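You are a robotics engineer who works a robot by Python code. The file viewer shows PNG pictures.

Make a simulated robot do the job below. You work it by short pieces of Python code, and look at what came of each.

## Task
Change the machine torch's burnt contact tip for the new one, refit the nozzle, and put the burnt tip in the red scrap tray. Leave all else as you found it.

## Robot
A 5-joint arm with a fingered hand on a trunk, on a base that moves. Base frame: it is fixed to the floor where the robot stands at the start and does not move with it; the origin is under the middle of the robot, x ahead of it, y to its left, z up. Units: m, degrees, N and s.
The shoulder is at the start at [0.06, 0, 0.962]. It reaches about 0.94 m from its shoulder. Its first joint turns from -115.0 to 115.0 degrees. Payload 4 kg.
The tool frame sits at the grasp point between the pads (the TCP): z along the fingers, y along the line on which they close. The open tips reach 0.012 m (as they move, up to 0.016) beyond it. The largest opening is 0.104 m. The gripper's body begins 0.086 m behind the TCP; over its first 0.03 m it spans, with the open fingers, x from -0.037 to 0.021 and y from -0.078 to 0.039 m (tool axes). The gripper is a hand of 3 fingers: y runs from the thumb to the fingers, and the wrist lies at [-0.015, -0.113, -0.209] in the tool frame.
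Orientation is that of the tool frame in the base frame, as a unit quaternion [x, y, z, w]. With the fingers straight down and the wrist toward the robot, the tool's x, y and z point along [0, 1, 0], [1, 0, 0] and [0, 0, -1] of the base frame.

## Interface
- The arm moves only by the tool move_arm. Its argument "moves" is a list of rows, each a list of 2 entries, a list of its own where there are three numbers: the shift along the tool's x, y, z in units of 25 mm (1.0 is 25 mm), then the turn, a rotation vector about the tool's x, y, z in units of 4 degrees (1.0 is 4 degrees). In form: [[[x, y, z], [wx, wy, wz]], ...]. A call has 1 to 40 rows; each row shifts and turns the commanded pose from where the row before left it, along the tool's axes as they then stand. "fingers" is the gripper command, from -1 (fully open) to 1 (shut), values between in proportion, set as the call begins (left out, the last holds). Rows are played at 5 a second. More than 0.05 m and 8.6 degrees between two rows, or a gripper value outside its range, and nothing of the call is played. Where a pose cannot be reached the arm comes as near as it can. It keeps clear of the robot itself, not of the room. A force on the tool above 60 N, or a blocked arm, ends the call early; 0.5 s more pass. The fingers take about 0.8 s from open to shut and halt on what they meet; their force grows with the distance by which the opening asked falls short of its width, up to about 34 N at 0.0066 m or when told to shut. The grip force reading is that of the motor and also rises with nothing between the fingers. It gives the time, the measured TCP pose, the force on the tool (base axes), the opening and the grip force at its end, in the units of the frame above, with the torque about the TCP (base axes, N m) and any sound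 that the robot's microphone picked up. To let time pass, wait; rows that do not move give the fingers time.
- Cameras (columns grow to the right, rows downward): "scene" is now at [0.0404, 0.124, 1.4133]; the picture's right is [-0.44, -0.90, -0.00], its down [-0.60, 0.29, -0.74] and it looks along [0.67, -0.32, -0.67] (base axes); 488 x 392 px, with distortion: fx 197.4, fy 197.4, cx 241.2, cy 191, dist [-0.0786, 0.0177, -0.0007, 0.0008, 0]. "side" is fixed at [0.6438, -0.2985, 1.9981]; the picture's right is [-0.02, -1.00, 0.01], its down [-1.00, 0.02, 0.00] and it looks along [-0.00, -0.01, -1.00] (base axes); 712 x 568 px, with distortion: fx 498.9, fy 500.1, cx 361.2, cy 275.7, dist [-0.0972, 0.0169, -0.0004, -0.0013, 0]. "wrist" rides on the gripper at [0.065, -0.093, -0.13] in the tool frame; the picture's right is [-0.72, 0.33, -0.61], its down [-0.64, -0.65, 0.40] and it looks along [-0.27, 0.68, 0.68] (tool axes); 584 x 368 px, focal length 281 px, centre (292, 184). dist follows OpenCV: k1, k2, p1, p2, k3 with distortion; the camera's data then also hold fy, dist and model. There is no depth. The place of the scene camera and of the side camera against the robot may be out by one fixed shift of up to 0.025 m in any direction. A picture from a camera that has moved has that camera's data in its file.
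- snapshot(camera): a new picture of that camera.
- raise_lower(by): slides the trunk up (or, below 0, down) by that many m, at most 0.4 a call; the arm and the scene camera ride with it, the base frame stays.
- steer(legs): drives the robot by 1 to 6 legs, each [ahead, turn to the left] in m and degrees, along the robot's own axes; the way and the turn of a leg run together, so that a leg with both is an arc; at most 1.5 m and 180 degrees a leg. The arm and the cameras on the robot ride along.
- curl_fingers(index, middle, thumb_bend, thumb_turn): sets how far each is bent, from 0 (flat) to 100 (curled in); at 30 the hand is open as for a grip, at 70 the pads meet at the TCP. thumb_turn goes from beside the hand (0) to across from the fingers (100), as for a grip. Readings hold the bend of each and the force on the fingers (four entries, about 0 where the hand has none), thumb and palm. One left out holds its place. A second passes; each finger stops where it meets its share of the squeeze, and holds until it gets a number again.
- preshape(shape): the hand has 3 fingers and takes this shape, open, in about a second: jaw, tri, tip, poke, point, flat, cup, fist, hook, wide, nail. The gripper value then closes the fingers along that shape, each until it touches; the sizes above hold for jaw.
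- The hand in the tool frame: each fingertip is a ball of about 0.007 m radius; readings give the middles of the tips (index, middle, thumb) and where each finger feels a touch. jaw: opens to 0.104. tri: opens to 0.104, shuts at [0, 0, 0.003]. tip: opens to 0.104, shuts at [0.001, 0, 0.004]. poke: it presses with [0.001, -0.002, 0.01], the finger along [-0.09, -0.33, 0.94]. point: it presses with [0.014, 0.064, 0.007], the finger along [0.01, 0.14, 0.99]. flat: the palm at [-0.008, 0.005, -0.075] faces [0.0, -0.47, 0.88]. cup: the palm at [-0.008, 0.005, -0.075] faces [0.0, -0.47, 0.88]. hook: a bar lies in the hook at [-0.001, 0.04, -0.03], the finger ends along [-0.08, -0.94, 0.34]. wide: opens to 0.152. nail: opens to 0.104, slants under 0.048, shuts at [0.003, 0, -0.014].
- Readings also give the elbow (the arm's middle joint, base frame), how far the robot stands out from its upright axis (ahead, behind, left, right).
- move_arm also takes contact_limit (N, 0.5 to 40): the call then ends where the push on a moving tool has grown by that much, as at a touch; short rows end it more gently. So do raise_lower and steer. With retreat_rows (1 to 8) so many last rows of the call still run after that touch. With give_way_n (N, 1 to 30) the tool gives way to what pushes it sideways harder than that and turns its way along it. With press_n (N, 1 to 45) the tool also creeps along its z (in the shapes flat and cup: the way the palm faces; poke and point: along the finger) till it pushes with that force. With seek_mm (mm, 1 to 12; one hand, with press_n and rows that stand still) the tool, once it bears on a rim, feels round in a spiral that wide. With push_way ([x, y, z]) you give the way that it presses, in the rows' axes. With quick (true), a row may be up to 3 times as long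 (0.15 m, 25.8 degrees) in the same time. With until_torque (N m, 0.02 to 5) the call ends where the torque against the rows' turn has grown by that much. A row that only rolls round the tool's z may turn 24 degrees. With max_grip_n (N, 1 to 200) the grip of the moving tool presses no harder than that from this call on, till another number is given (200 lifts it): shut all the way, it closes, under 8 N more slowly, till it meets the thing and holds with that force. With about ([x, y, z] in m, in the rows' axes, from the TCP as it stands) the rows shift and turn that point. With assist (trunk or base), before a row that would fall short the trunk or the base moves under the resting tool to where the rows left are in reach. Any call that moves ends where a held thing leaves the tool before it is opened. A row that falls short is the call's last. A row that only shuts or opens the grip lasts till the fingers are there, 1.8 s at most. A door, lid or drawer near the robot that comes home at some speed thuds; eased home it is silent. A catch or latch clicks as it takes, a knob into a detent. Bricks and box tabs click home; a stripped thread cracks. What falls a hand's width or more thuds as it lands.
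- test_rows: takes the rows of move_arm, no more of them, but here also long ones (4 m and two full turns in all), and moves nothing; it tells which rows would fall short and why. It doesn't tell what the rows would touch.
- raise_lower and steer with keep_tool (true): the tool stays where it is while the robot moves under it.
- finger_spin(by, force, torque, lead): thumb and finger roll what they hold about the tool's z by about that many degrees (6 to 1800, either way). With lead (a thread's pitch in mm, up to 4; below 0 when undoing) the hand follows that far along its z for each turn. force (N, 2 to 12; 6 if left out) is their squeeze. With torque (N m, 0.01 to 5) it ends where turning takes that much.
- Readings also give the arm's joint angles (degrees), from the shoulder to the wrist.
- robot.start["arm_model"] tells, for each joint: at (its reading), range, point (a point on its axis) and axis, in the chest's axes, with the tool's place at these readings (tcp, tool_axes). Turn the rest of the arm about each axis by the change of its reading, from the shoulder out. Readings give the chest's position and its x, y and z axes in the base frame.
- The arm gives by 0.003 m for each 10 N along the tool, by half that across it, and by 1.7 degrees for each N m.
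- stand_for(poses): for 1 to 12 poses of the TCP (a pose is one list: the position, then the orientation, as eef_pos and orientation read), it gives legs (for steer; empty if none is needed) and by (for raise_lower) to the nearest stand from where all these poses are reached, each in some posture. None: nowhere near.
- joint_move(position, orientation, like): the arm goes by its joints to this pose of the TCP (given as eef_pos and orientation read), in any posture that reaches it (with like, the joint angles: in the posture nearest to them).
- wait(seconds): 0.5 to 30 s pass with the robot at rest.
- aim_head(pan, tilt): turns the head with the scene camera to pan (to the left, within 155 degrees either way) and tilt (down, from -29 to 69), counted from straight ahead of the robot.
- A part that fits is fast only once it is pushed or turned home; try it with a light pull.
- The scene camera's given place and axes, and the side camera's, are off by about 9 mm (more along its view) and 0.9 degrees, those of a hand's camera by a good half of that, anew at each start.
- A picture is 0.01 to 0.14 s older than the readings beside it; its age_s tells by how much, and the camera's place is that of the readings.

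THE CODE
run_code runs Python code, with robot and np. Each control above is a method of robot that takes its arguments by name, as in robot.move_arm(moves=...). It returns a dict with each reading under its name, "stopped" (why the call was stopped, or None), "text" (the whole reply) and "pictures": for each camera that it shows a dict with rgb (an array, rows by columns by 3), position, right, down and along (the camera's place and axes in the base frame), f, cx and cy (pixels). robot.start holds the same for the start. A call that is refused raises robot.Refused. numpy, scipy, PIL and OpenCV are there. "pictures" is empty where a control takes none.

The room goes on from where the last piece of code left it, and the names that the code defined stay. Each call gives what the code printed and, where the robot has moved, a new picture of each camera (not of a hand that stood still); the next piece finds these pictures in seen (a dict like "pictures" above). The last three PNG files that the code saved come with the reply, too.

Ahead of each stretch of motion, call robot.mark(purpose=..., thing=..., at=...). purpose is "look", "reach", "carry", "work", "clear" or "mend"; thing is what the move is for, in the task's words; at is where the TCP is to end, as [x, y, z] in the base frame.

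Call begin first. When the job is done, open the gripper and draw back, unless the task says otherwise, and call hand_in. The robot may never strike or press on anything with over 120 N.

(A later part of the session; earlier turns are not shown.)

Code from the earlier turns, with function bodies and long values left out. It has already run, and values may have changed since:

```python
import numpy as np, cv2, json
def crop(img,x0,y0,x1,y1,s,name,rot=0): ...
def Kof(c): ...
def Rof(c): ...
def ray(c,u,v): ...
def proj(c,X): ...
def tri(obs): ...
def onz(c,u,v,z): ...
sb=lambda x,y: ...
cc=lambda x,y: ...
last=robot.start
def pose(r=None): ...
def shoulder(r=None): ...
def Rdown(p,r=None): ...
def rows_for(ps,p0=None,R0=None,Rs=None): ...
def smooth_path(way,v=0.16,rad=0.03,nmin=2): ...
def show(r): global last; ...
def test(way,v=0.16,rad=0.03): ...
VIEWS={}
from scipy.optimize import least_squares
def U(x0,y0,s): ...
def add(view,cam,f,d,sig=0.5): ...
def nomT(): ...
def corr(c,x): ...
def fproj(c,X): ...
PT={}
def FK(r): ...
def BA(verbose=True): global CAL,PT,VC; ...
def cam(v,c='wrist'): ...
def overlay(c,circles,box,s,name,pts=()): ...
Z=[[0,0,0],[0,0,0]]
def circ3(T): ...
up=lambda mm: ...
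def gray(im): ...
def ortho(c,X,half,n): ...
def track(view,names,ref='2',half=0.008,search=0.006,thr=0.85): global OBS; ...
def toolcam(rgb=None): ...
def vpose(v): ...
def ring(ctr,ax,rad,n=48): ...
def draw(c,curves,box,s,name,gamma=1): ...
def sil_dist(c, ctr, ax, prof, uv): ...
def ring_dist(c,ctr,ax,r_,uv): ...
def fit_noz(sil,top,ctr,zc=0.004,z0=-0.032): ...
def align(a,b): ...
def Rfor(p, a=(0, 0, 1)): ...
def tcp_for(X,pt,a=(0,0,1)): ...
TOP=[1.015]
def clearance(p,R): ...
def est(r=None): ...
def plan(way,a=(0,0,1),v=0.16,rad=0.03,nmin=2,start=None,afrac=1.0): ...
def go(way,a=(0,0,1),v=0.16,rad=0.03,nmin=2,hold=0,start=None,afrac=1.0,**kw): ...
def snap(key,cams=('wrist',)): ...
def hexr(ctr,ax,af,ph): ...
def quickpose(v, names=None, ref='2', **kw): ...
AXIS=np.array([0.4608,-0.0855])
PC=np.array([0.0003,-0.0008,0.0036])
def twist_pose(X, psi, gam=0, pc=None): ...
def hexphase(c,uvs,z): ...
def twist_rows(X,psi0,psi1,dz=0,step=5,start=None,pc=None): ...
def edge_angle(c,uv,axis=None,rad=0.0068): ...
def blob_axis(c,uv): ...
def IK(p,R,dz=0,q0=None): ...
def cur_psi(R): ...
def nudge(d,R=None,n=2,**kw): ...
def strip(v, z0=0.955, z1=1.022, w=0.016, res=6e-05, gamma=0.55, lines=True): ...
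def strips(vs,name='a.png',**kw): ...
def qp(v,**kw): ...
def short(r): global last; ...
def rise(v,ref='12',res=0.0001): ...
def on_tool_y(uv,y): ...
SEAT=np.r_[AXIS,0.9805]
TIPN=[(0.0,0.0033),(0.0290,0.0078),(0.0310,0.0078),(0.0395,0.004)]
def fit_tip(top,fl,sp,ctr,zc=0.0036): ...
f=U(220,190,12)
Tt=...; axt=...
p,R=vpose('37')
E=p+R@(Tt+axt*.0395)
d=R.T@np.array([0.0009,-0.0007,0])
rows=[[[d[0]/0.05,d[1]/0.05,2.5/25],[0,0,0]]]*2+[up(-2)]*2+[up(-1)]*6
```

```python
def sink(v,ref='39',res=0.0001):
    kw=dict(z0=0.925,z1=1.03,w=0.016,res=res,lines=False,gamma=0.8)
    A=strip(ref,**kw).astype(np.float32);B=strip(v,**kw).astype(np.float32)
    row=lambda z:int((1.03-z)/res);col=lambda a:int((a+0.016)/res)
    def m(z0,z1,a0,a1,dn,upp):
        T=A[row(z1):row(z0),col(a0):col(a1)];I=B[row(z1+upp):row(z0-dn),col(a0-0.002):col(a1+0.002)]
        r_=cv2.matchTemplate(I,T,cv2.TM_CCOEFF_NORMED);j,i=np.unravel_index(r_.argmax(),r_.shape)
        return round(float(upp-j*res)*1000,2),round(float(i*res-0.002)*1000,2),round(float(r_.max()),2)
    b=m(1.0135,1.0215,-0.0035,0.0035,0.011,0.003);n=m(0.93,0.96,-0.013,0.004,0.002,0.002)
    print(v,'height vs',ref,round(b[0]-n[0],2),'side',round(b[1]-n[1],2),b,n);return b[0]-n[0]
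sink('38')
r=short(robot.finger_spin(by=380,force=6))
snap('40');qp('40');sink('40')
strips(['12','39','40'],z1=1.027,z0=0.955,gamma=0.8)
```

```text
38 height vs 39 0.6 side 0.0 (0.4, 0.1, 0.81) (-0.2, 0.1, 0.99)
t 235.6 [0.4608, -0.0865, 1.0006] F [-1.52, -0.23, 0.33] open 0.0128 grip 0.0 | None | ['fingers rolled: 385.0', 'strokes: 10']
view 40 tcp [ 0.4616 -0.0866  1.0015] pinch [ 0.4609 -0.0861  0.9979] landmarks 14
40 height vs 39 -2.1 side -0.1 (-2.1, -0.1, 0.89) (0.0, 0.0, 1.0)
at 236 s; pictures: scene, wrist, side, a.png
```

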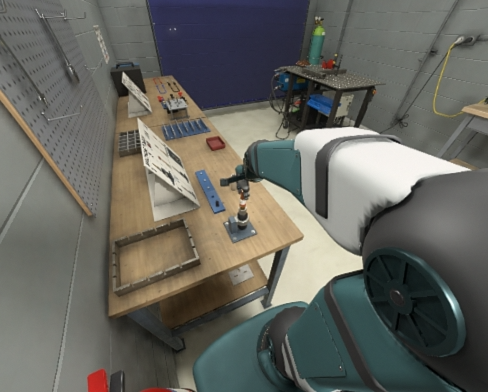

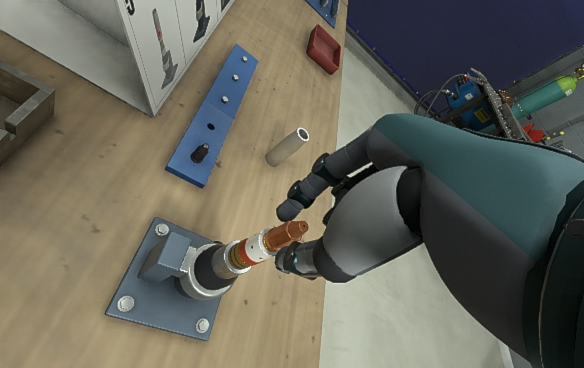

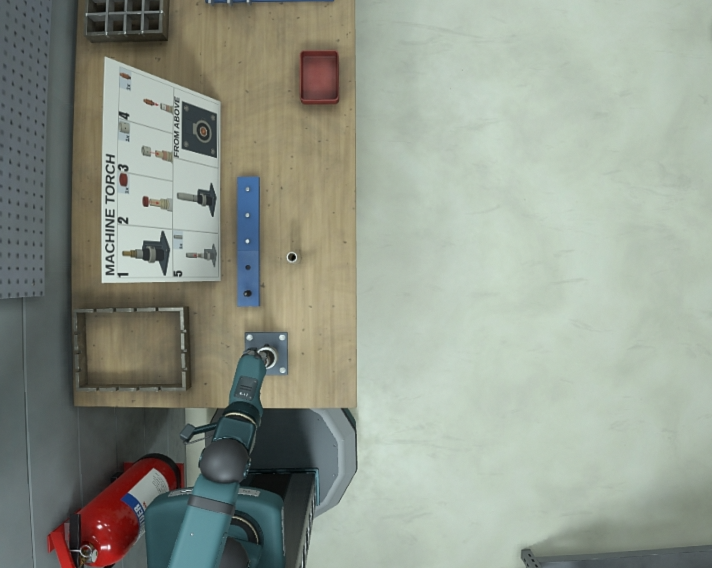

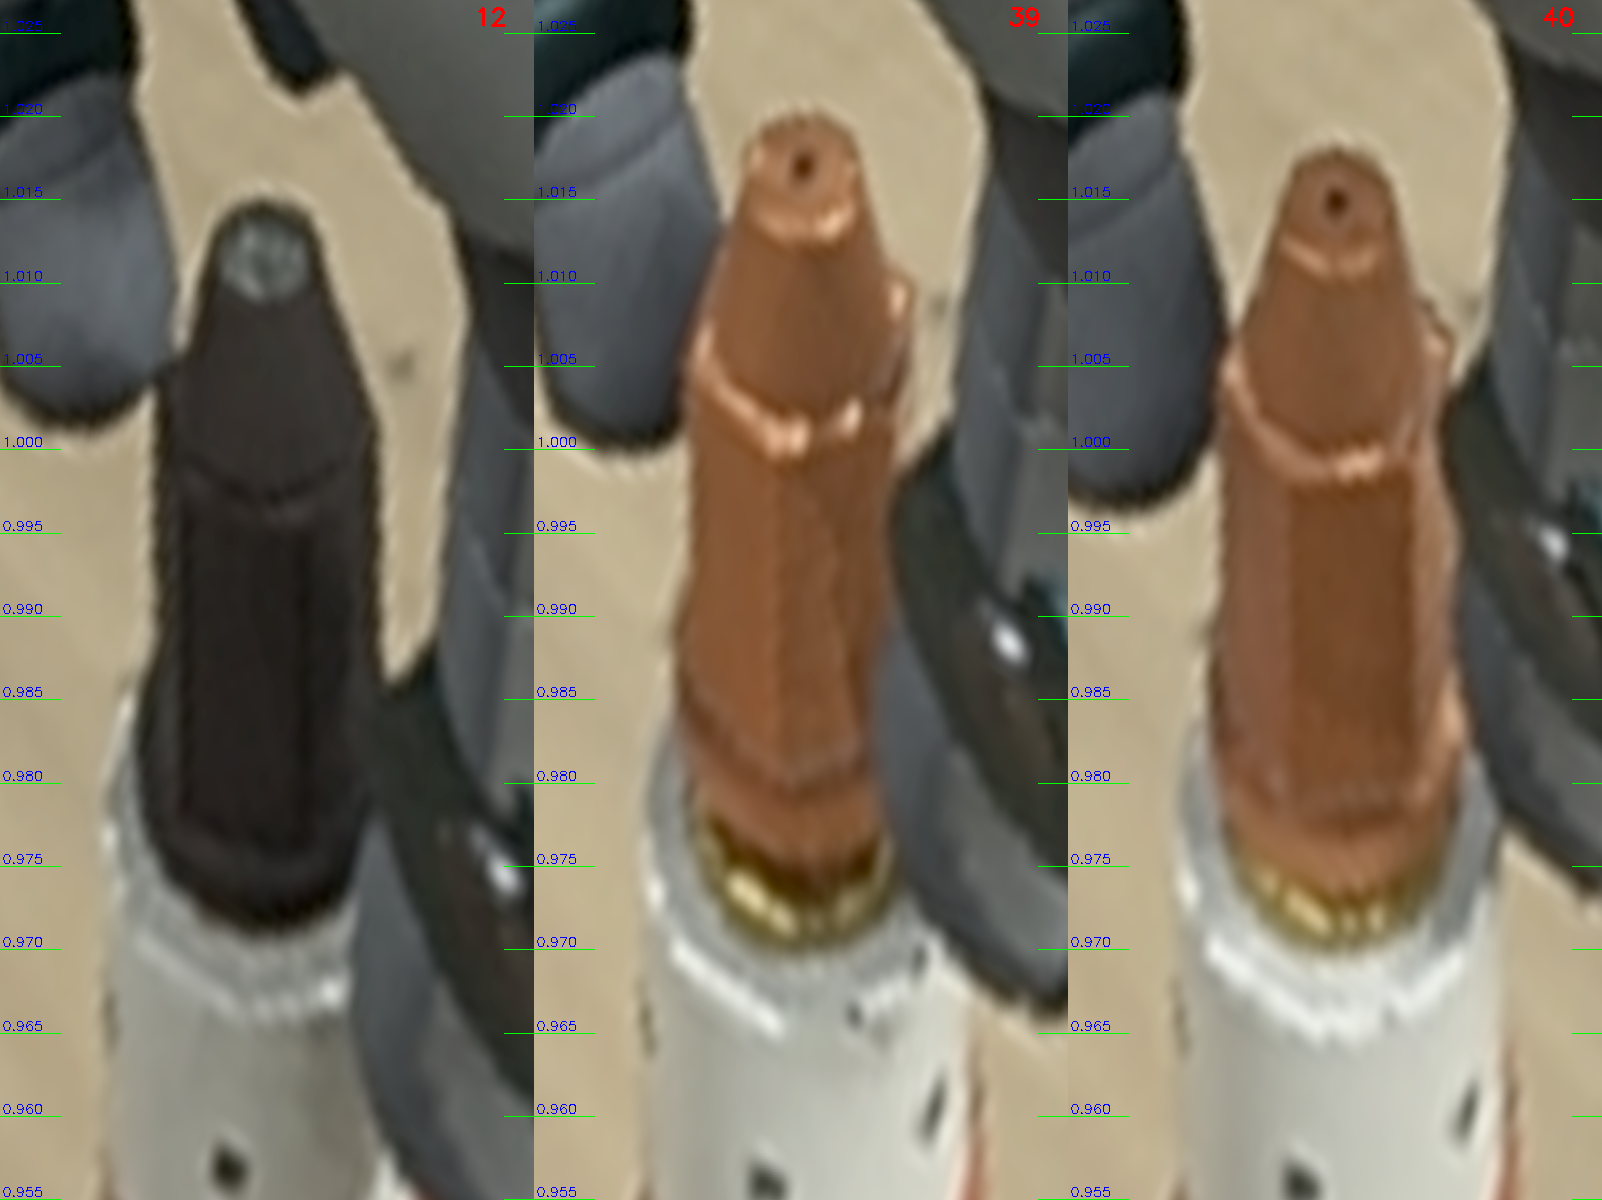

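```python
short(robot.move_arm(moves=[up(-3.5)]))
r=short(robot.finger_spin(by=450,force=6))
snap('41');qp('41');h=sink('41')
if not r['stopped'] and h<-3.5:
    short(robot.move_arm(moves=[up(-1.5)]))
    r=short(robot.finger_spin(by=450,force=6))
    snap('42');qp('42');sink('42')
    strips(['12','41','42'],z1=1.022,z0=0.95,gamma=0.8)
else: strips(['12','40','41'],z1=1.022,z0=0.95,gamma=0.8)
```

```text
t 236.5 [0.462, -0.0878, 0.997] F [-0.3, -0.2, 0.8] open 0.0177 grip 0.1 | None | []
t 262.9 [0.4619, -0.088, 0.9972] F [-1.46, 0.07, 0.05] open 0.0125 grip 0.1 | None | ['fingers rolled: 449.0', 'strokes: 12']
view 41 tcp [ 0.4618 -0.0869  0.9977] pinch [ 0.4611 -0.0864  0.9941] landmarks 14
41 height vs 39 -4.9 side -0.1 (-4.4, 0.0, 0.89) (0.5, 0.1, 0.99)
t 263.7 [0.4618, -0.0861, 0.996] F [-0.6, -0.6, 0.7] open 0.0204 grip 0.1 | None | []
t 290.4 [0.4618, -0.086, 0.996] F [0.13, -0.34, 0.38] open 0.0174 grip 0.1 | None | ['fingers rolled: 395.0', 'strokes: 12']
view 42 tcp [ 0.4618 -0.0868  0.996 ] pinch [ 0.4611 -0.0863  0.9924] landmarks 14
42 height vs 39 -5.7 side -0.1 (-5.4, 0.0, 0.94) (0.3, 0.1, 0.95)
at 290 s; pictures: scene, wrist, side, a.png
```

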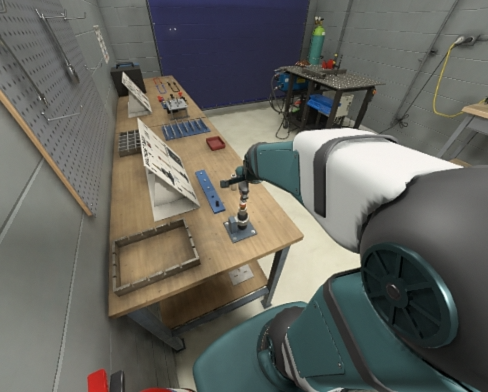

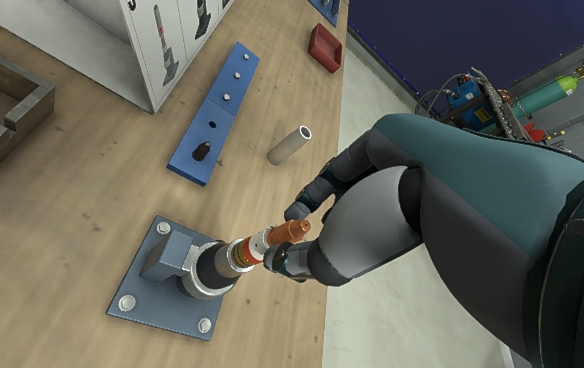

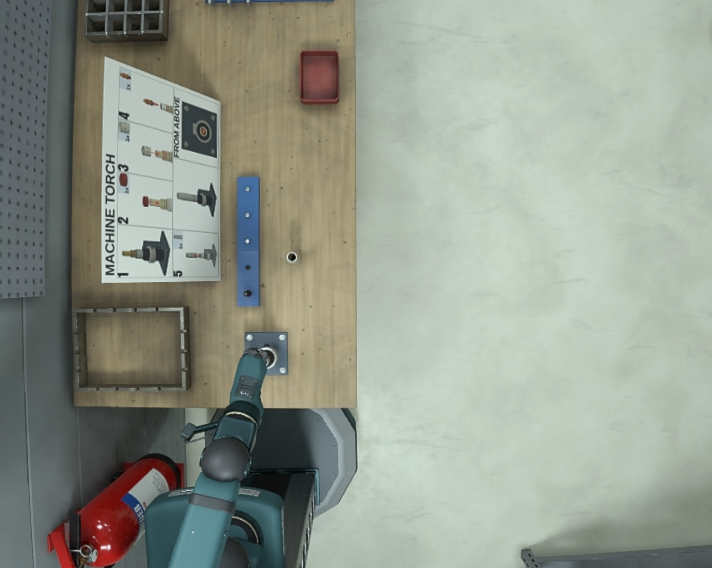

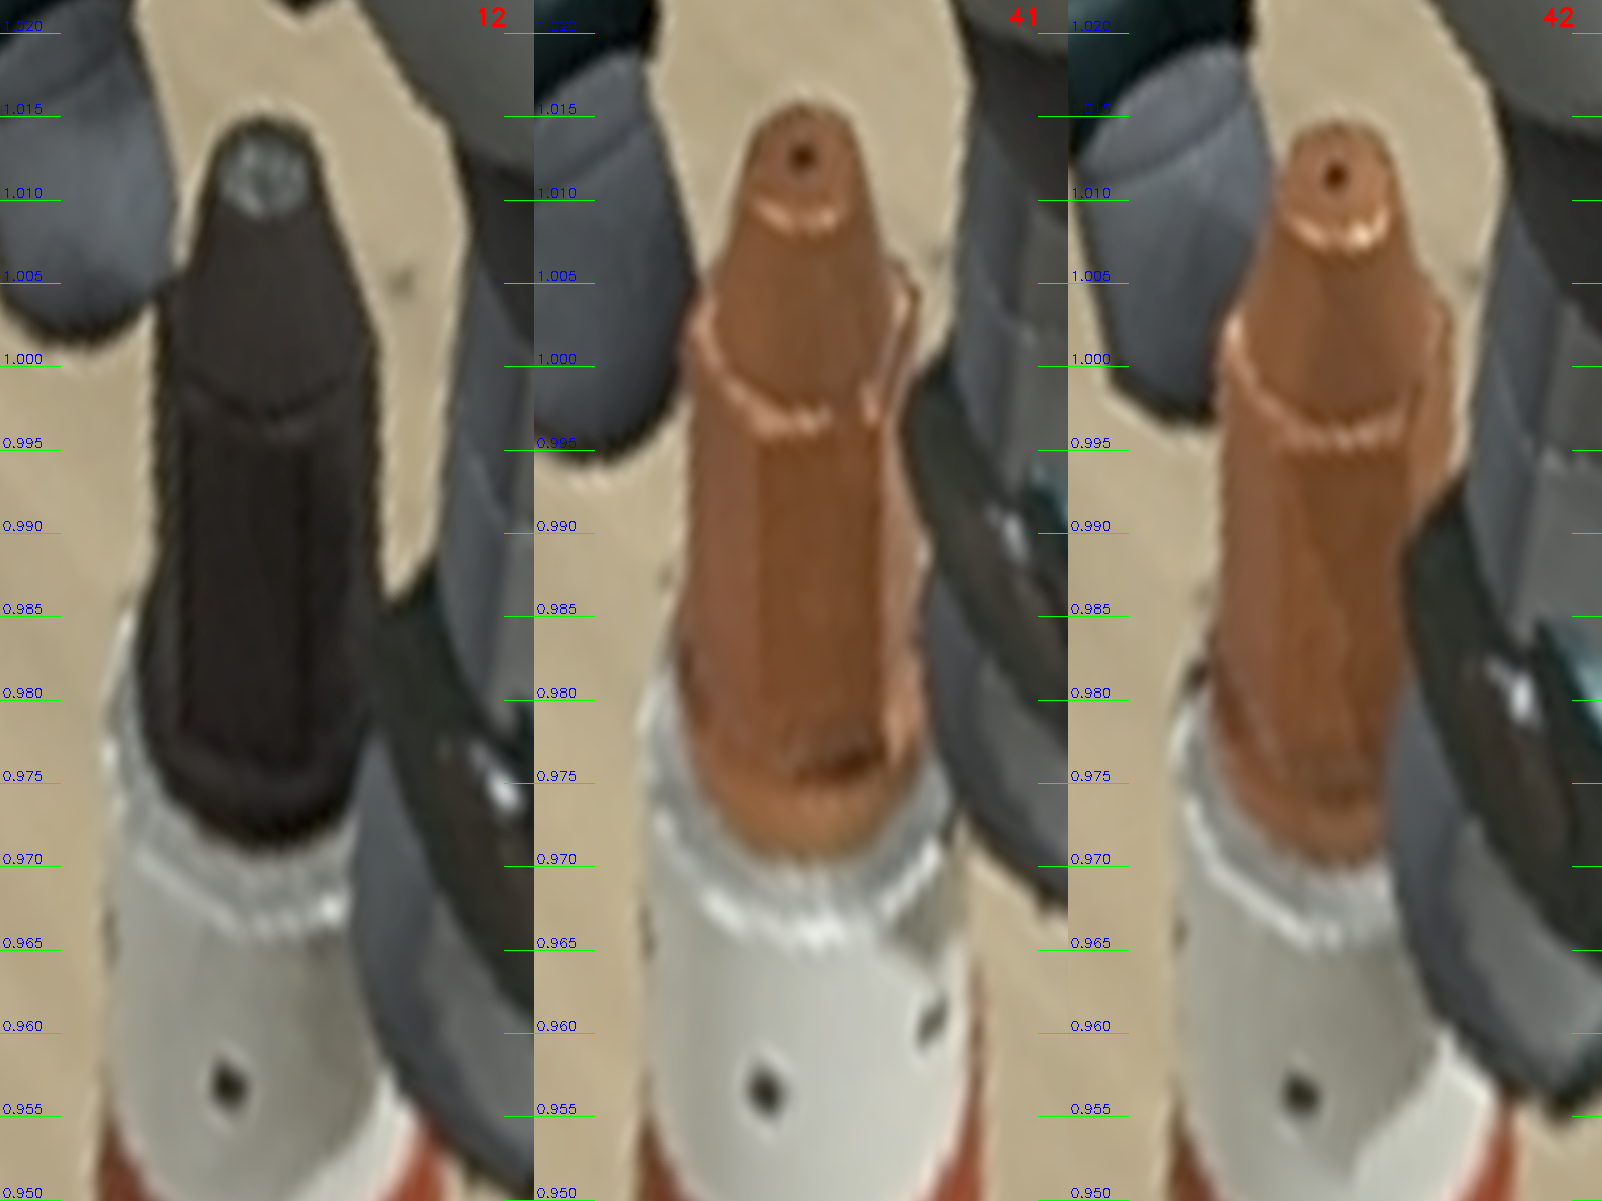

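```python
p,R=vpose('42');X0=np.r_[AXIS,0.9925]
robot.mark(purpose="work",thing="new contact tip",at=[0.4615,-0.086,0.996])
r=short(robot.move_arm(moves=twist_rows(X0,0,26,step=5.5,start=(p,R)),fingers=0.6))
snap('43');p,R=qp('43');print(cur_psi(R))
assert np.linalg.norm(p+R@PC-X0)<0.002
r=show(robot.move_arm(moves=[Z]*3,fingers=1,max_grip_n=20))
r=show(robot.move_arm(moves=twist_rows(X0,26,-16,step=3)+[Z,Z],until_torque=0.17))
snap('44');p,R=qp('44');print(cur_psi(R))
```

```text
t 292.1 [0.4612, -0.0848, 0.9961] F [-0.5, -0.5, 0.2] open 0.0179 grip 0.0 | None | []
view 43 tcp [ 0.4613 -0.0853  0.9959] pinch [ 0.4607 -0.0863  0.9924] landmarks 13
26.186723046268863
t 293.8 pos [ 0.4612 -0.0823  0.9938] tilt [  3.66 -18.11] F [-0.7, 6.5, 0.1] T [0.05, -0.01, 0.03] open 0.0081 grip 20.4 stop None
   tips [[0.0009, 0.009, 0.0029], [-0.0094, -0.0039, -0.0553], [-0.0022, -0.0115, 0.0025]] ff [19.5, 0.0, 0.0, 0.1, 19.2, 0.0] q [11.2, -12.2, 0.0, 134.2, 0.0, 17.3, -29.5] chest [-0.0003, 0.0005, 1.0143]
    ['mean force: [-0.57, 1.77, 0.14]', 'touch: [[0.0013, 0.0048, 0.0033], -, [-0.0018, -0.0069, 0.0017]]', "joints allow a turn about the tool's z of: [0.0, 0.0]"]
t 296.8 pos [ 0.4614 -0.0832  0.9948] tilt [-0.34 -0.12] F [0.8, 1.9, 0.0] T [-0.01, -0.01, 0.26] open 0.0068 grip 19.5 stop stopped in row 10: the torque grew by the amount asked; the commanded pose is now the measured one
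   tips [[0.0021, 0.0089, 0.0023], [-0.0096, -0.0017, -0.0589], [-0.006, -0.0123, 0.0028]] ff [24.3, 0.1, 0.0, 0.0, 23.9, 0.0] q [13.7, -10.5, 0.0, 131.5, 0.0, 22.3, -0.5] chest [-0.0003, 0.0, 1.0144]
    ['touch: [[-0.0002, 0.0046, 0.0033], -, [-0.0035, -0.0084, 0.0027]]', "joints allow a turn about the tool's z of: [0.0, 0.0]", 'stopped in row 10: the torque grew by the amount asked; the commanded pose is now the measured one']
view 44 tcp [ 0.4616 -0.0829  0.9951] pinch [ 0.4609 -0.0824  0.9915] landmarks 14
0.8071492444767526
at 297 s; pictures: scene, wrist, side
```

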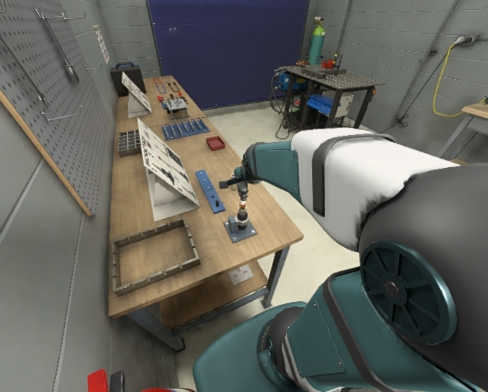

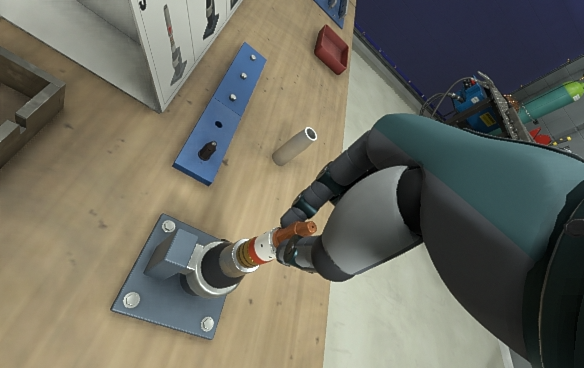

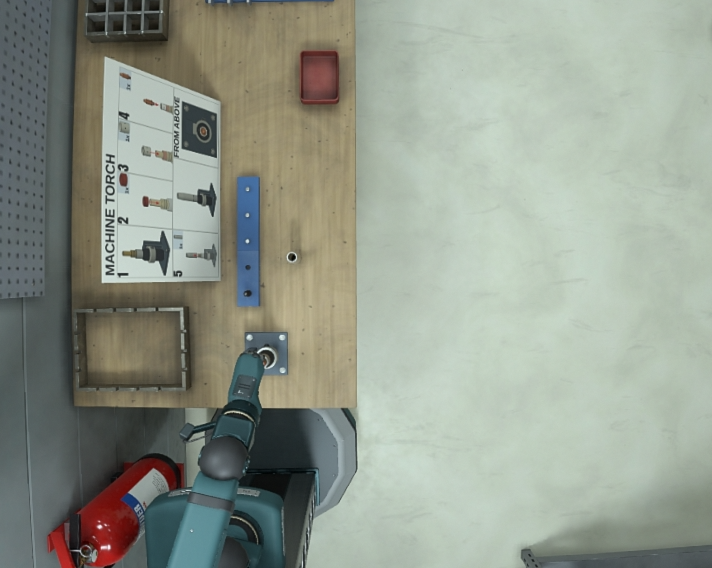

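```python
robot.mark(purpose="clear",thing="new contact tip",at=[0.462,-0.085,1.05])
r=show(robot.move_arm(moves=[Z],fingers=0.4))
snap('45');p,R=qp('45');sink('45')
strips(['12','42','45'],z1=1.022,z0=0.95,gamma=0.8)
PK=PT['park'];print(PK, onz(cam('10'),*U(170,210,8)(709,361),0.9015))
r=go([[p[0],p[1],1.06],[0.62,-0.135,1.05],[0.683,-0.151,1.0],[0.683,-0.151,0.94]],v=0.15,rad=0.04,start=(p,R))
robot.mark(purpose="reach",thing="nozzle",at=[0.683,-0.15,0.868])
r=show(robot.preshape(shape='jaw'))
snap('46')
crop(VIEWS['46'][1]['wrist']['rgb'],170,210,310,320,8,'b.png')
```

```text
t 298.2 pos [ 0.4624 -0.0837  0.9939] tilt [-0.34 -0.12] F [0.0, 0.3, -0.7] T [0.0, -0.01, -0.02] open 0.0325 grip 0.0 stop None
   tips [[-0.0003, 0.0233, 0.0036], [-0.0088, -0.0037, -0.0472], [-0.0007, -0.0242, 0.0023]] ff [0.0, 0.0, 0.1, 0.1, 0.0, 0.0] q [13.9, -10.5, 0.0, 131.5, 0.0, 22.4, -0.3] chest [-0.0, -0.0002, 1.0143]
    ['mean force: [0.35, 0.7, -0.15]', "joints allow a turn about the tool's z of: [0.0, 0.0]"]
view 45 tcp [ 0.4612 -0.084   0.9947] pinch [ 0.4604 -0.0835  0.9911] landmarks 14
45 height vs 39 -5.9 side 0.0 (-5.2, 0.1, 0.93) (0.7, 0.1, 0.91)
[ 0.68034565 -0.15005997  0.89879691] [ 0.67915973 -0.14854205  0.9015    ]
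rows 13 clearance (0.069, 'thumb')
t 301.3 pos [ 0.6829 -0.1495  0.9416] tilt [0.02 0.16] F [-0.2, -1.6, 0.2] T [0.01, 0.01, -0.03] open 0.0327 grip 0.1 stop None
   tips [[-0.0003, 0.0233, 0.0036], [-0.0086, -0.0035, -0.0469], [-0.0007, -0.0242, 0.0023]] ff [0.1, 0.1, 0.0, 0.0, 0.1, 0.0] q [14.8, 29.5, 0.0, 89.7, 0.0, 23.7, 0.3] chest [0.0001, -0.0003, 1.0143]
    ["joints allow a turn about the tool's z of: [0.0, 0.0]"]
t 302.2 pos [ 0.6827 -0.1493  0.9417] tilt [0.09 0.07] F [-0.1, 0.4, 0.0] T [0.01, -0.03, -0.02] open 0.1003 grip 0.0 stop None
   tips [[0.0059, 0.0589, 0.0031], [-0.0104, 0.0524, 0.004], [-0.0004, -0.0577, 0.0016]] ff [0.0, 0.0, 0.1, 0.0, 0.0, 0.1] q [14.8, 29.4, 0.0, 89.8, 0.0, 23.7, 0.3] chest [0.0001, -0.0002, 1.0143]
at 302 s; pictures: scene, wrist, side, a.png, b.png
```

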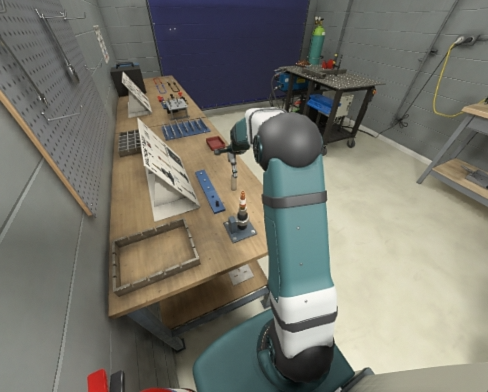

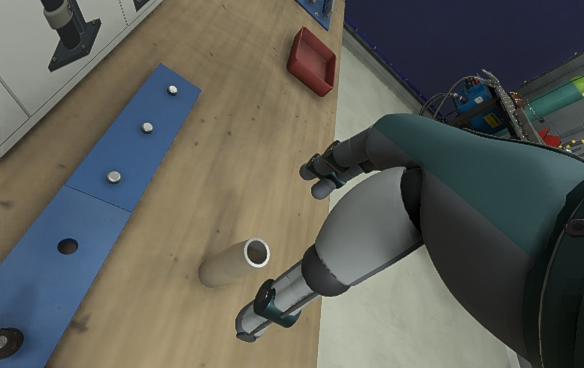

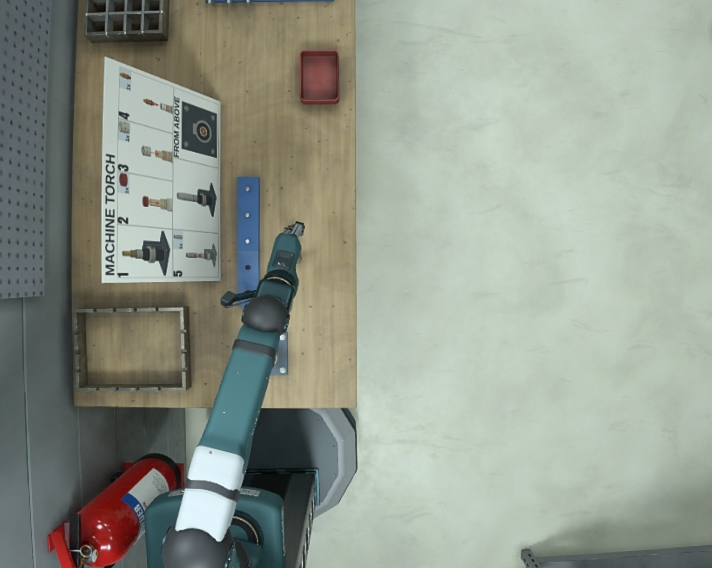

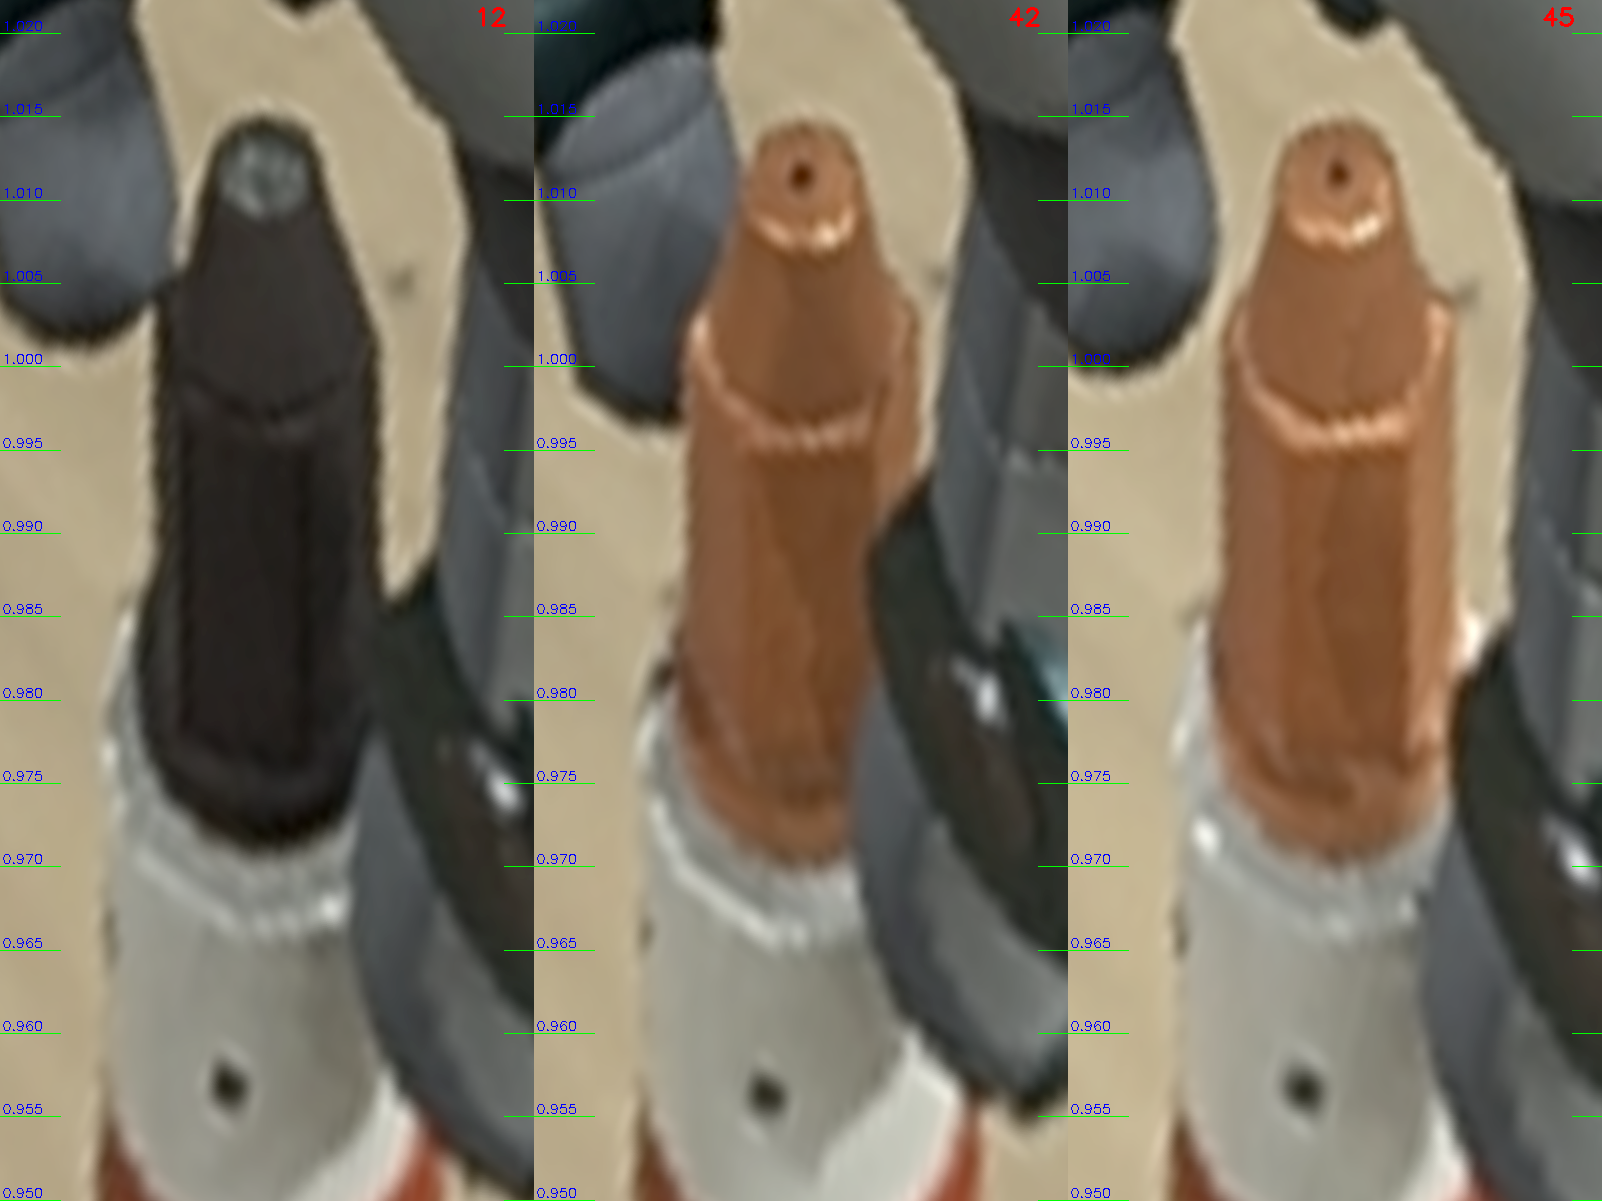

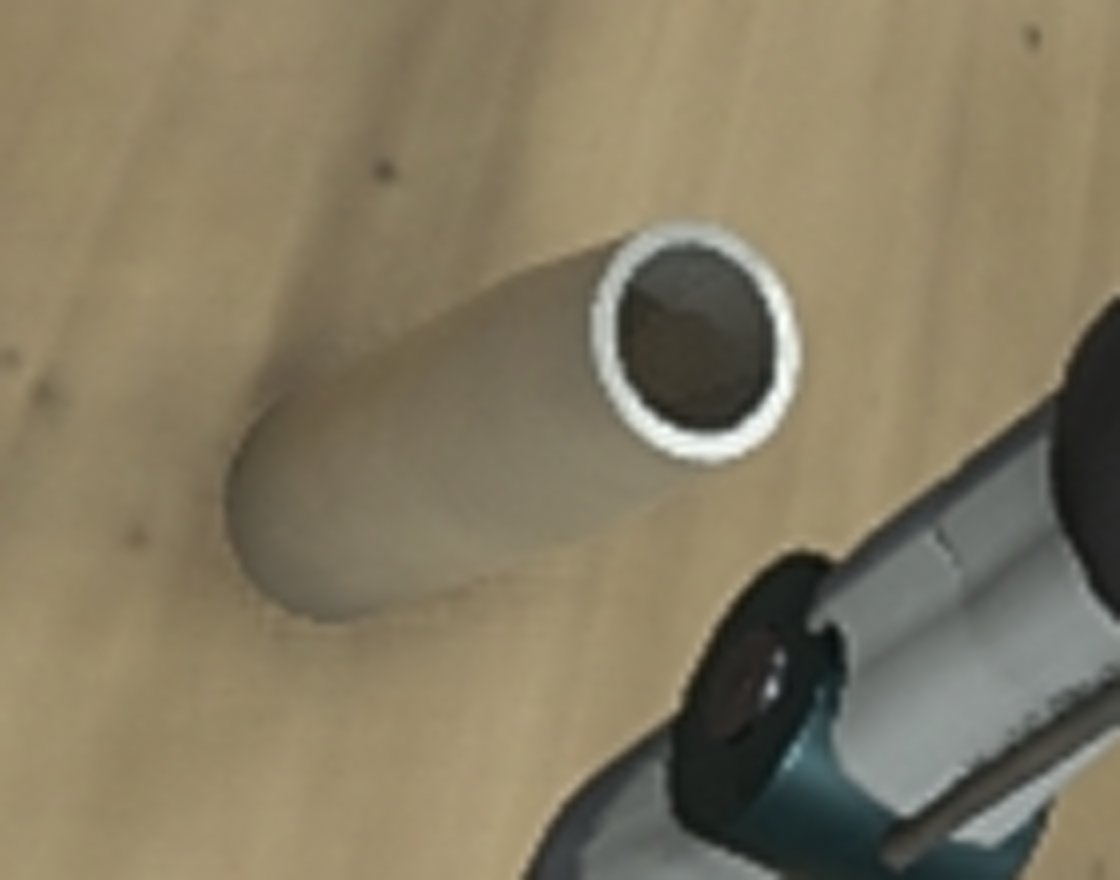

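```python
p,R=qp('46',names=['peg1','peg2','peg3','rackNL','rackNR'],ref='10',thr=0.8)
PKc=onz(cam('46'),*U(170,210,8)(696,342),0.901);print(PKc)
PKc=(PKc+[0.6797,-0.1487,0.901])/2
pt=tcp_for(PKc,[-0.002,0,-0.033]);print(pt)
r=go([[pt[0],pt[1],0.915],pt],v=0.09,rad=0.015,start=((2*p+est()[0])/3,est()[1]),fingers=0.0)
snap('47');p,R=qp('47',names=['peg1','peg2','peg3','rackNL','rackNR'],ref='8',thr=0.8);print('nozzle in tool',(R.T@(PKc-p)).round(4))
assert np.linalg.norm((R.T@(PKc-p))[:2]-[-0.002,0])<0.0025
r=show(robot.move_arm(moves=[Z]*3,fingers=1,max_grip_n=12))
snap('48');crop(VIEWS['48'][1]['wrist']['rgb'],210,190,350,300,8,'a.png')
```

```text
view 46 tcp [ 0.6832 -0.1493  0.9423] pinch [ 0.6825 -0.1488  0.9387] landmarks 5
[ 0.67922283 -0.14931142  0.901     ]
[ 0.67996853 -0.14707107  0.868     ]
rows 6 clearance (0.092, 'wrist')
t 303.9 pos [ 0.681  -0.1493  0.8664] tilt [ 0.07 -0.09] F [-0.1, 0.9, -0.5] T [-0.02, -0.02, -0.01] open 0.051 grip 0.1 stop None
   tips [[0.0062, 0.0333, 0.0033], [-0.0106, 0.0327, 0.0038], [0.0006, -0.0331, 0.0032]] ff [0.1, 0.1, 0.0, 0.0, 0.0, 0.0] q [14.8, 35.1, 0.0, 94.1, 0.0, 13.8, -0.1] chest [-0.0, -0.0002, 1.0143]
    ["joints allow a turn about the tool's z of: [0.0, 0.0]"]
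view 47 tcp [ 0.6801 -0.1485  0.8666] pinch [ 0.6794 -0.148   0.863 ] landmarks 4
nozzle in tool [-0.0007 -0.0005 -0.0344]
t 306.0 pos [ 0.6809 -0.1492  0.8663] tilt [ 0.07 -0.09] F [-0.1, 0.4, -0.4] T [0.0, -0.01, 0.02] open 0.0185 grip 9.8 stop None
   tips [[0.0058, 0.0167, 0.0035], [-0.0116, 0.0159, 0.0039], [0.0003, -0.0191, 0.0033]] ff [5.5, 1.9, 0.0, 0.0, 7.7, 0.0] q [14.8, 35.1, 0.0, 94.1, 0.0, 13.8, -0.1] chest [-0.0, -0.0002, 1.0143]
    ['mean force: [0.14, 0.13, 0.09]', 'touch: [[0.0035, 0.0115, 0.0047], [-0.0081, 0.0108, 0.0033], [-0.0004, -0.0136, 0.0028]]', "joints allow a turn about the tool's z of: [0.0, 0.0]"]
at 306 s; pictures: scene, wrist, side, a.png
```

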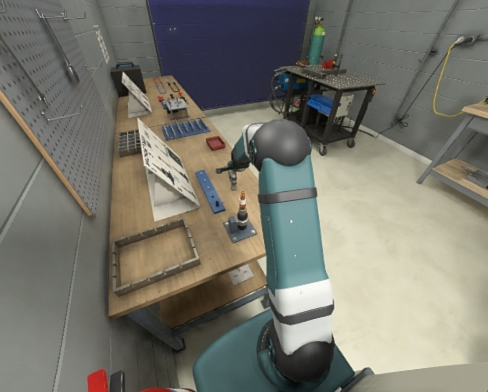

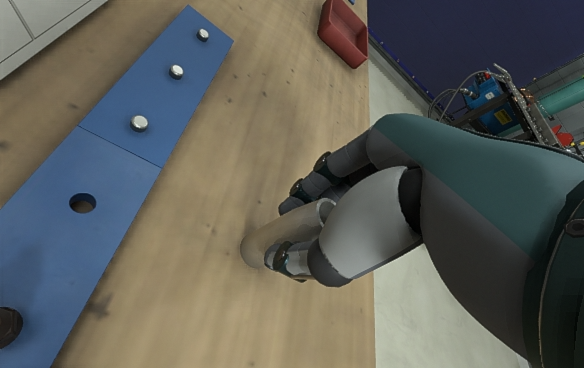

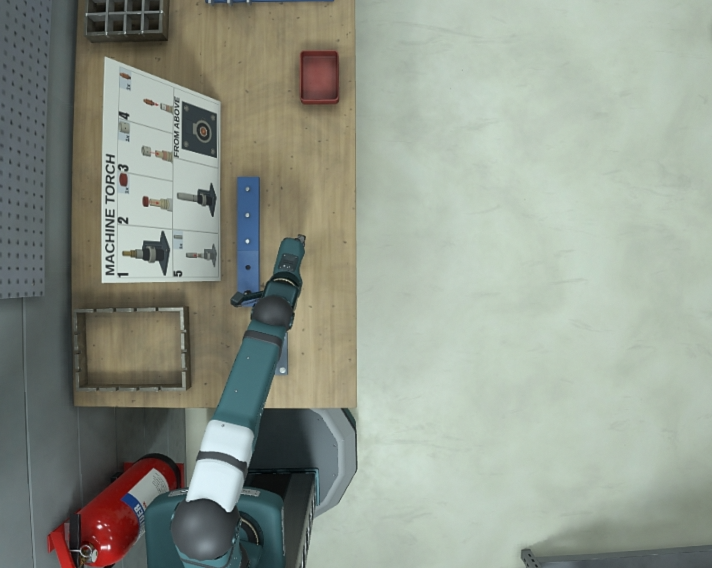

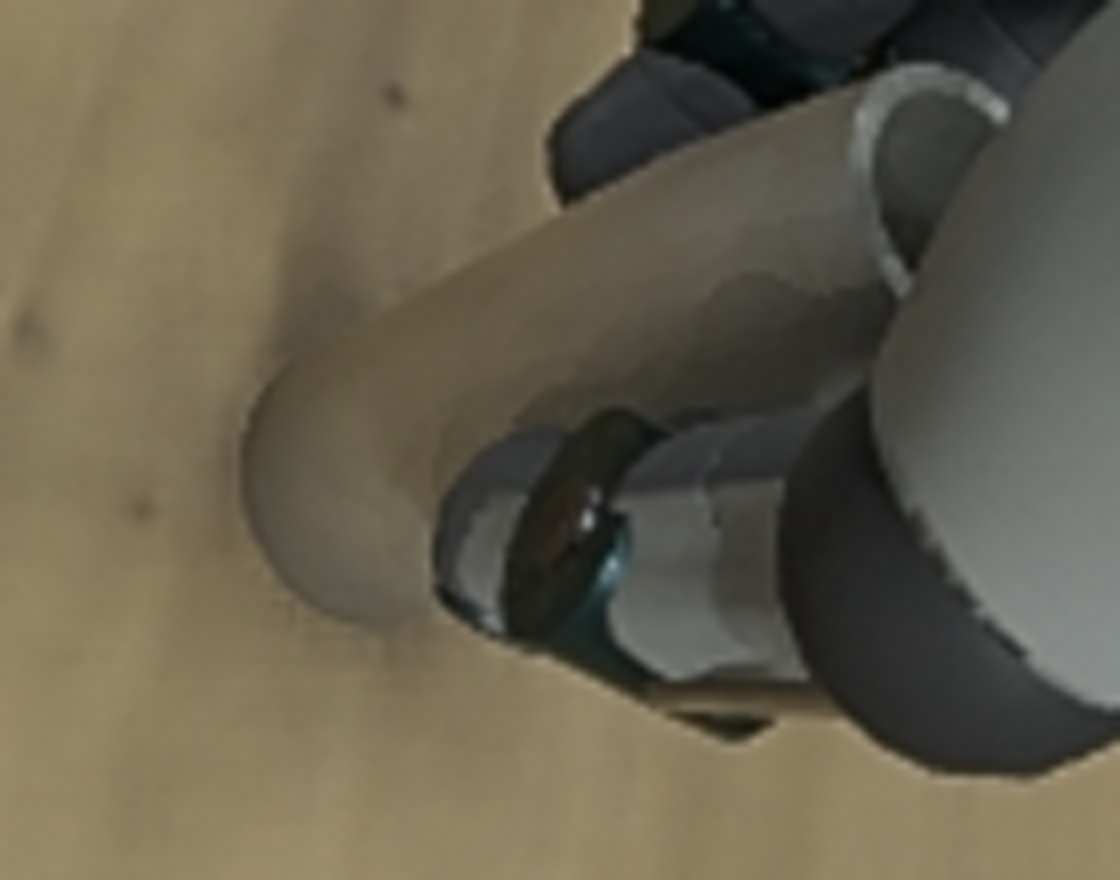

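```python
TOP[0]=1.012
print(circ3(last['touch']))
BOT=np.array([-0.0015,-0.0008,0.0455])
pt=tcp_for(np.r_[AXIS,1.019],BOT);print(pt)
robot.mark(purpose="carry",thing="nozzle",at=[float(pt[0]),float(pt[1]),0.98])
way=[[p[0],p[1],0.95],[0.62,-0.132,1.088],[pt[0],pt[1],1.088],pt]
rows,cl=plan(way,v=0.13,rad=0.04);print(robot.test_rows(moves=rows)['text'])
r=go(way,v=0.13,rad=0.04,start=((2*p+est()[0])/3,est()[1]))
snap('49');p,R=qp('49');crop(VIEWS['49'][1]['wrist']['rgb'],210,190,350,300,8,'a.png')
```

```text
(array([-0.00159327, -0.0005616 ]), np.float64(0.013092885357064465))
[ 0.46193728 -0.08423644  1.0645    ]
every row is in reach
fingertips at the last pose, as now bent (base frame): [[0.479, -0.082, 1.06], [0.475, -0.099, 1.061], [0.443, -0.08, 1.061]]
rows 17 clearance (0.08, 'wrist')
t 309.8 pos [ 0.4629 -0.0834  1.0643] tilt [-0.09 -0.07] F [0.6, 0.3, -2.8] T [0.02, 0.02, 0.01] open 0.0174 grip 11.9 stop None
   tips [[0.0072, 0.0152, 0.0037], [-0.0113, 0.0159, 0.0046], [-0.0002, -0.0178, 0.0032]] ff [7.1, 4.5, 0.0, 0.0, 11.1, 0.0] q [13.9, -14.7, 0.0, 123.3, 0.0, 34.5, -0.1] chest [0.0001, -0.0002, 1.0143]
    ['touch: [[0.0055, 0.0111, 0.0037], [-0.0078, 0.0108, 0.0037], [-0.0001, -0.0132, 0.0033]]', "joints allow a turn about the tool's z of: [0.0, 0.0]"]
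view 49 tcp [ 0.462  -0.0843  1.0648] pinch [ 0.4613 -0.0838  1.0612] landmarks 14
at 310 s; pictures: scene, wrist, side, a.png
```

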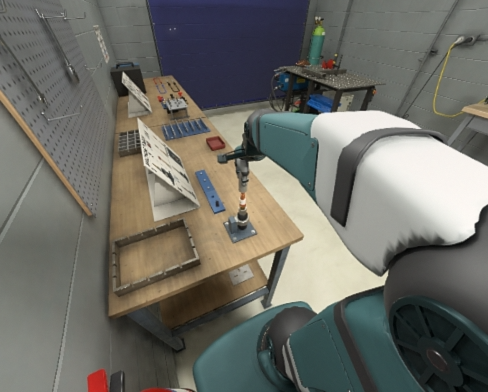

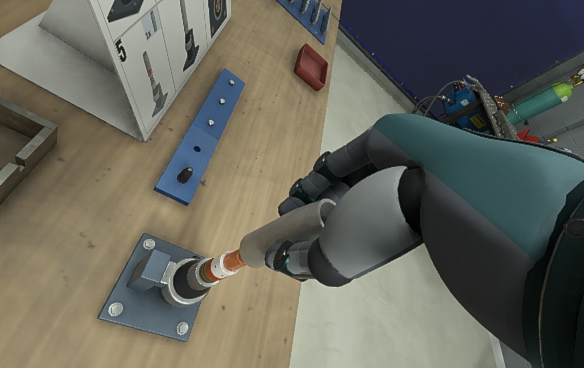

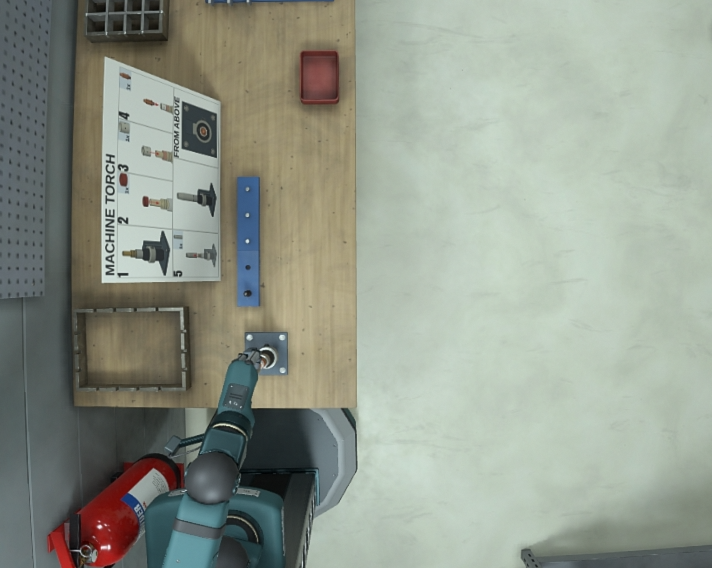

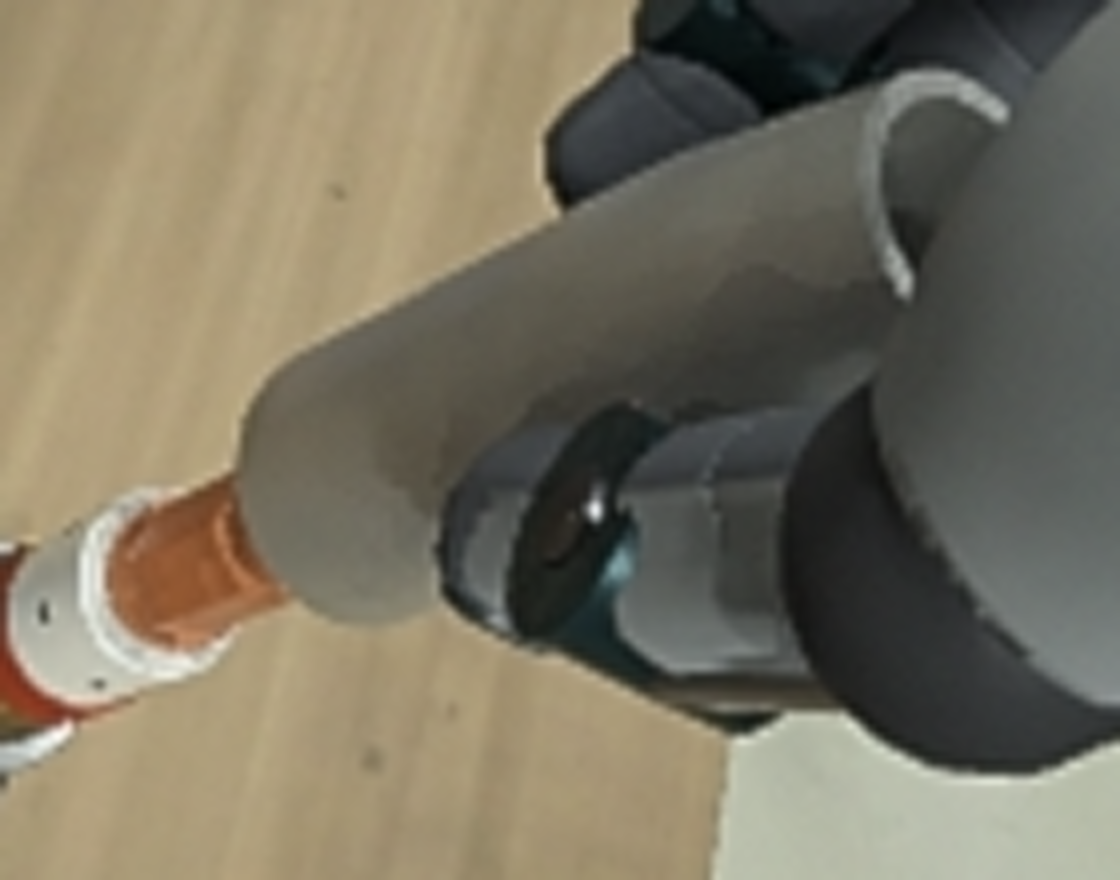

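```python
f=U(210,190,8)
sil=[f(*p_) for p_ in [(238,465),(252,403),(295,358),(400,305),(500,251),(250,535),(295,598),(355,624),(420,610),(790,113),(680,153)]]
top=[f(*p_) for p_ in [(860,170),(878,97),(930,68),(990,88),(880,262),(903,300)]]
c_,_=circ3(last['touch']);print(c_)
Tn,axn=fit_noz(sil,top,c_,z0=-0.0345)
sil=[f(*p_) for p_ in [(240,465),(255,403),(297,360),(400,305),(500,247),(253,535),(298,598),(360,626),(420,615),(790,108),(680,148)]]
top=[f(*p_) for p_ in [(849,165),(868,92),(922,62),(985,84),(872,258),(897,298)]]
print('standing on the bench:');T0,ax0=fit_noz(sil,top,np.array([-0.0016,-0.0006]),z0=-0.0345)
Bn=p+R@(Tn+axn*.08);print('bottom',Bn.round(4),'off mm',((Bn[:2]-AXIS)*1000).round(1),'top off',(((p+R@Tn)[:2]-AXIS)*1000).round(1))
```

```text
[-0.00089803 -0.00022083]
top [-0.0013 -0.001  -0.0348] lean deg [ 0.7 -0. ] bottom [-0.0003 -0.001   0.0452] cost 1.8 sd [0.0004 0.0008 0.0008 0.0035 0.0062]
standing on the bench:
top [-0.0005 -0.0012 -0.0349] lean deg [-0.1  0.1] bottom [-0.0007 -0.001   0.0451] cost 1.9 sd [0.0004 0.0008 0.0008 0.0034 0.0062]
bottom [ 0.4609 -0.0844  1.0196] off mm [0.1 1.1] top off [0.  0.2]
at 310 s; pictures: none, as the robot has not moved
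```

```python
d=R.T@np.array([0,-0.0007,0])
rows=[[[d[0]/0.05,d[1]/0.05,4/25],[0,0,0]]]*2+[up(-5)]*5+[up(-3)]*16
r=show(robot.move_arm(moves=rows,contact_limit=5))
snap('50');p,R=qp('50');crop(VIEWS['50'][1]['wrist']['rgb'],200,190,350,310,8,'a.png')
```

```text
t 314.9 pos [ 0.4616 -0.0844  0.9905] tilt [-0.16  0.02] F [-0.7, 0.1, -4.0] T [0.01, 0.02, 0.01] open 0.0187 grip 12.1 stop stopped in row 23: the force on the tool changed by as much as was asked; the commanded pose now lies on the row's line, as far along as the tool got
   tips [[0.0072, 0.0152, 0.0037], [-0.0112, 0.0148, 0.0029], [0.0005, -0.0175, 0.0029]] ff [7.4, 4.3, 0.1, 0.0, 11.8, 0.0] q [14.0, -10.2, 0.0, 132.0, 0.0, 21.5, -0.2] chest [0.0002, -0.0002, 1.0142]
    ['touch: [[0.0049, 0.0115, 0.0041], [-0.0086, 0.0116, 0.0026], [-0.0003, -0.0132, 0.0025]]', "joints allow a turn about the tool's z of: [0.0, 0.0]", "stopped in row 23: the force on the tool changed by as much as was asked; the commanded pose now lies on the row's line, as far along as the tool got"]
view 50 tcp [ 0.4616 -0.0846  0.9908] pinch [ 0.4609 -0.0841  0.9872] landmarks 14
at 315 s; pictures: scene, wrist, side, a.png
```

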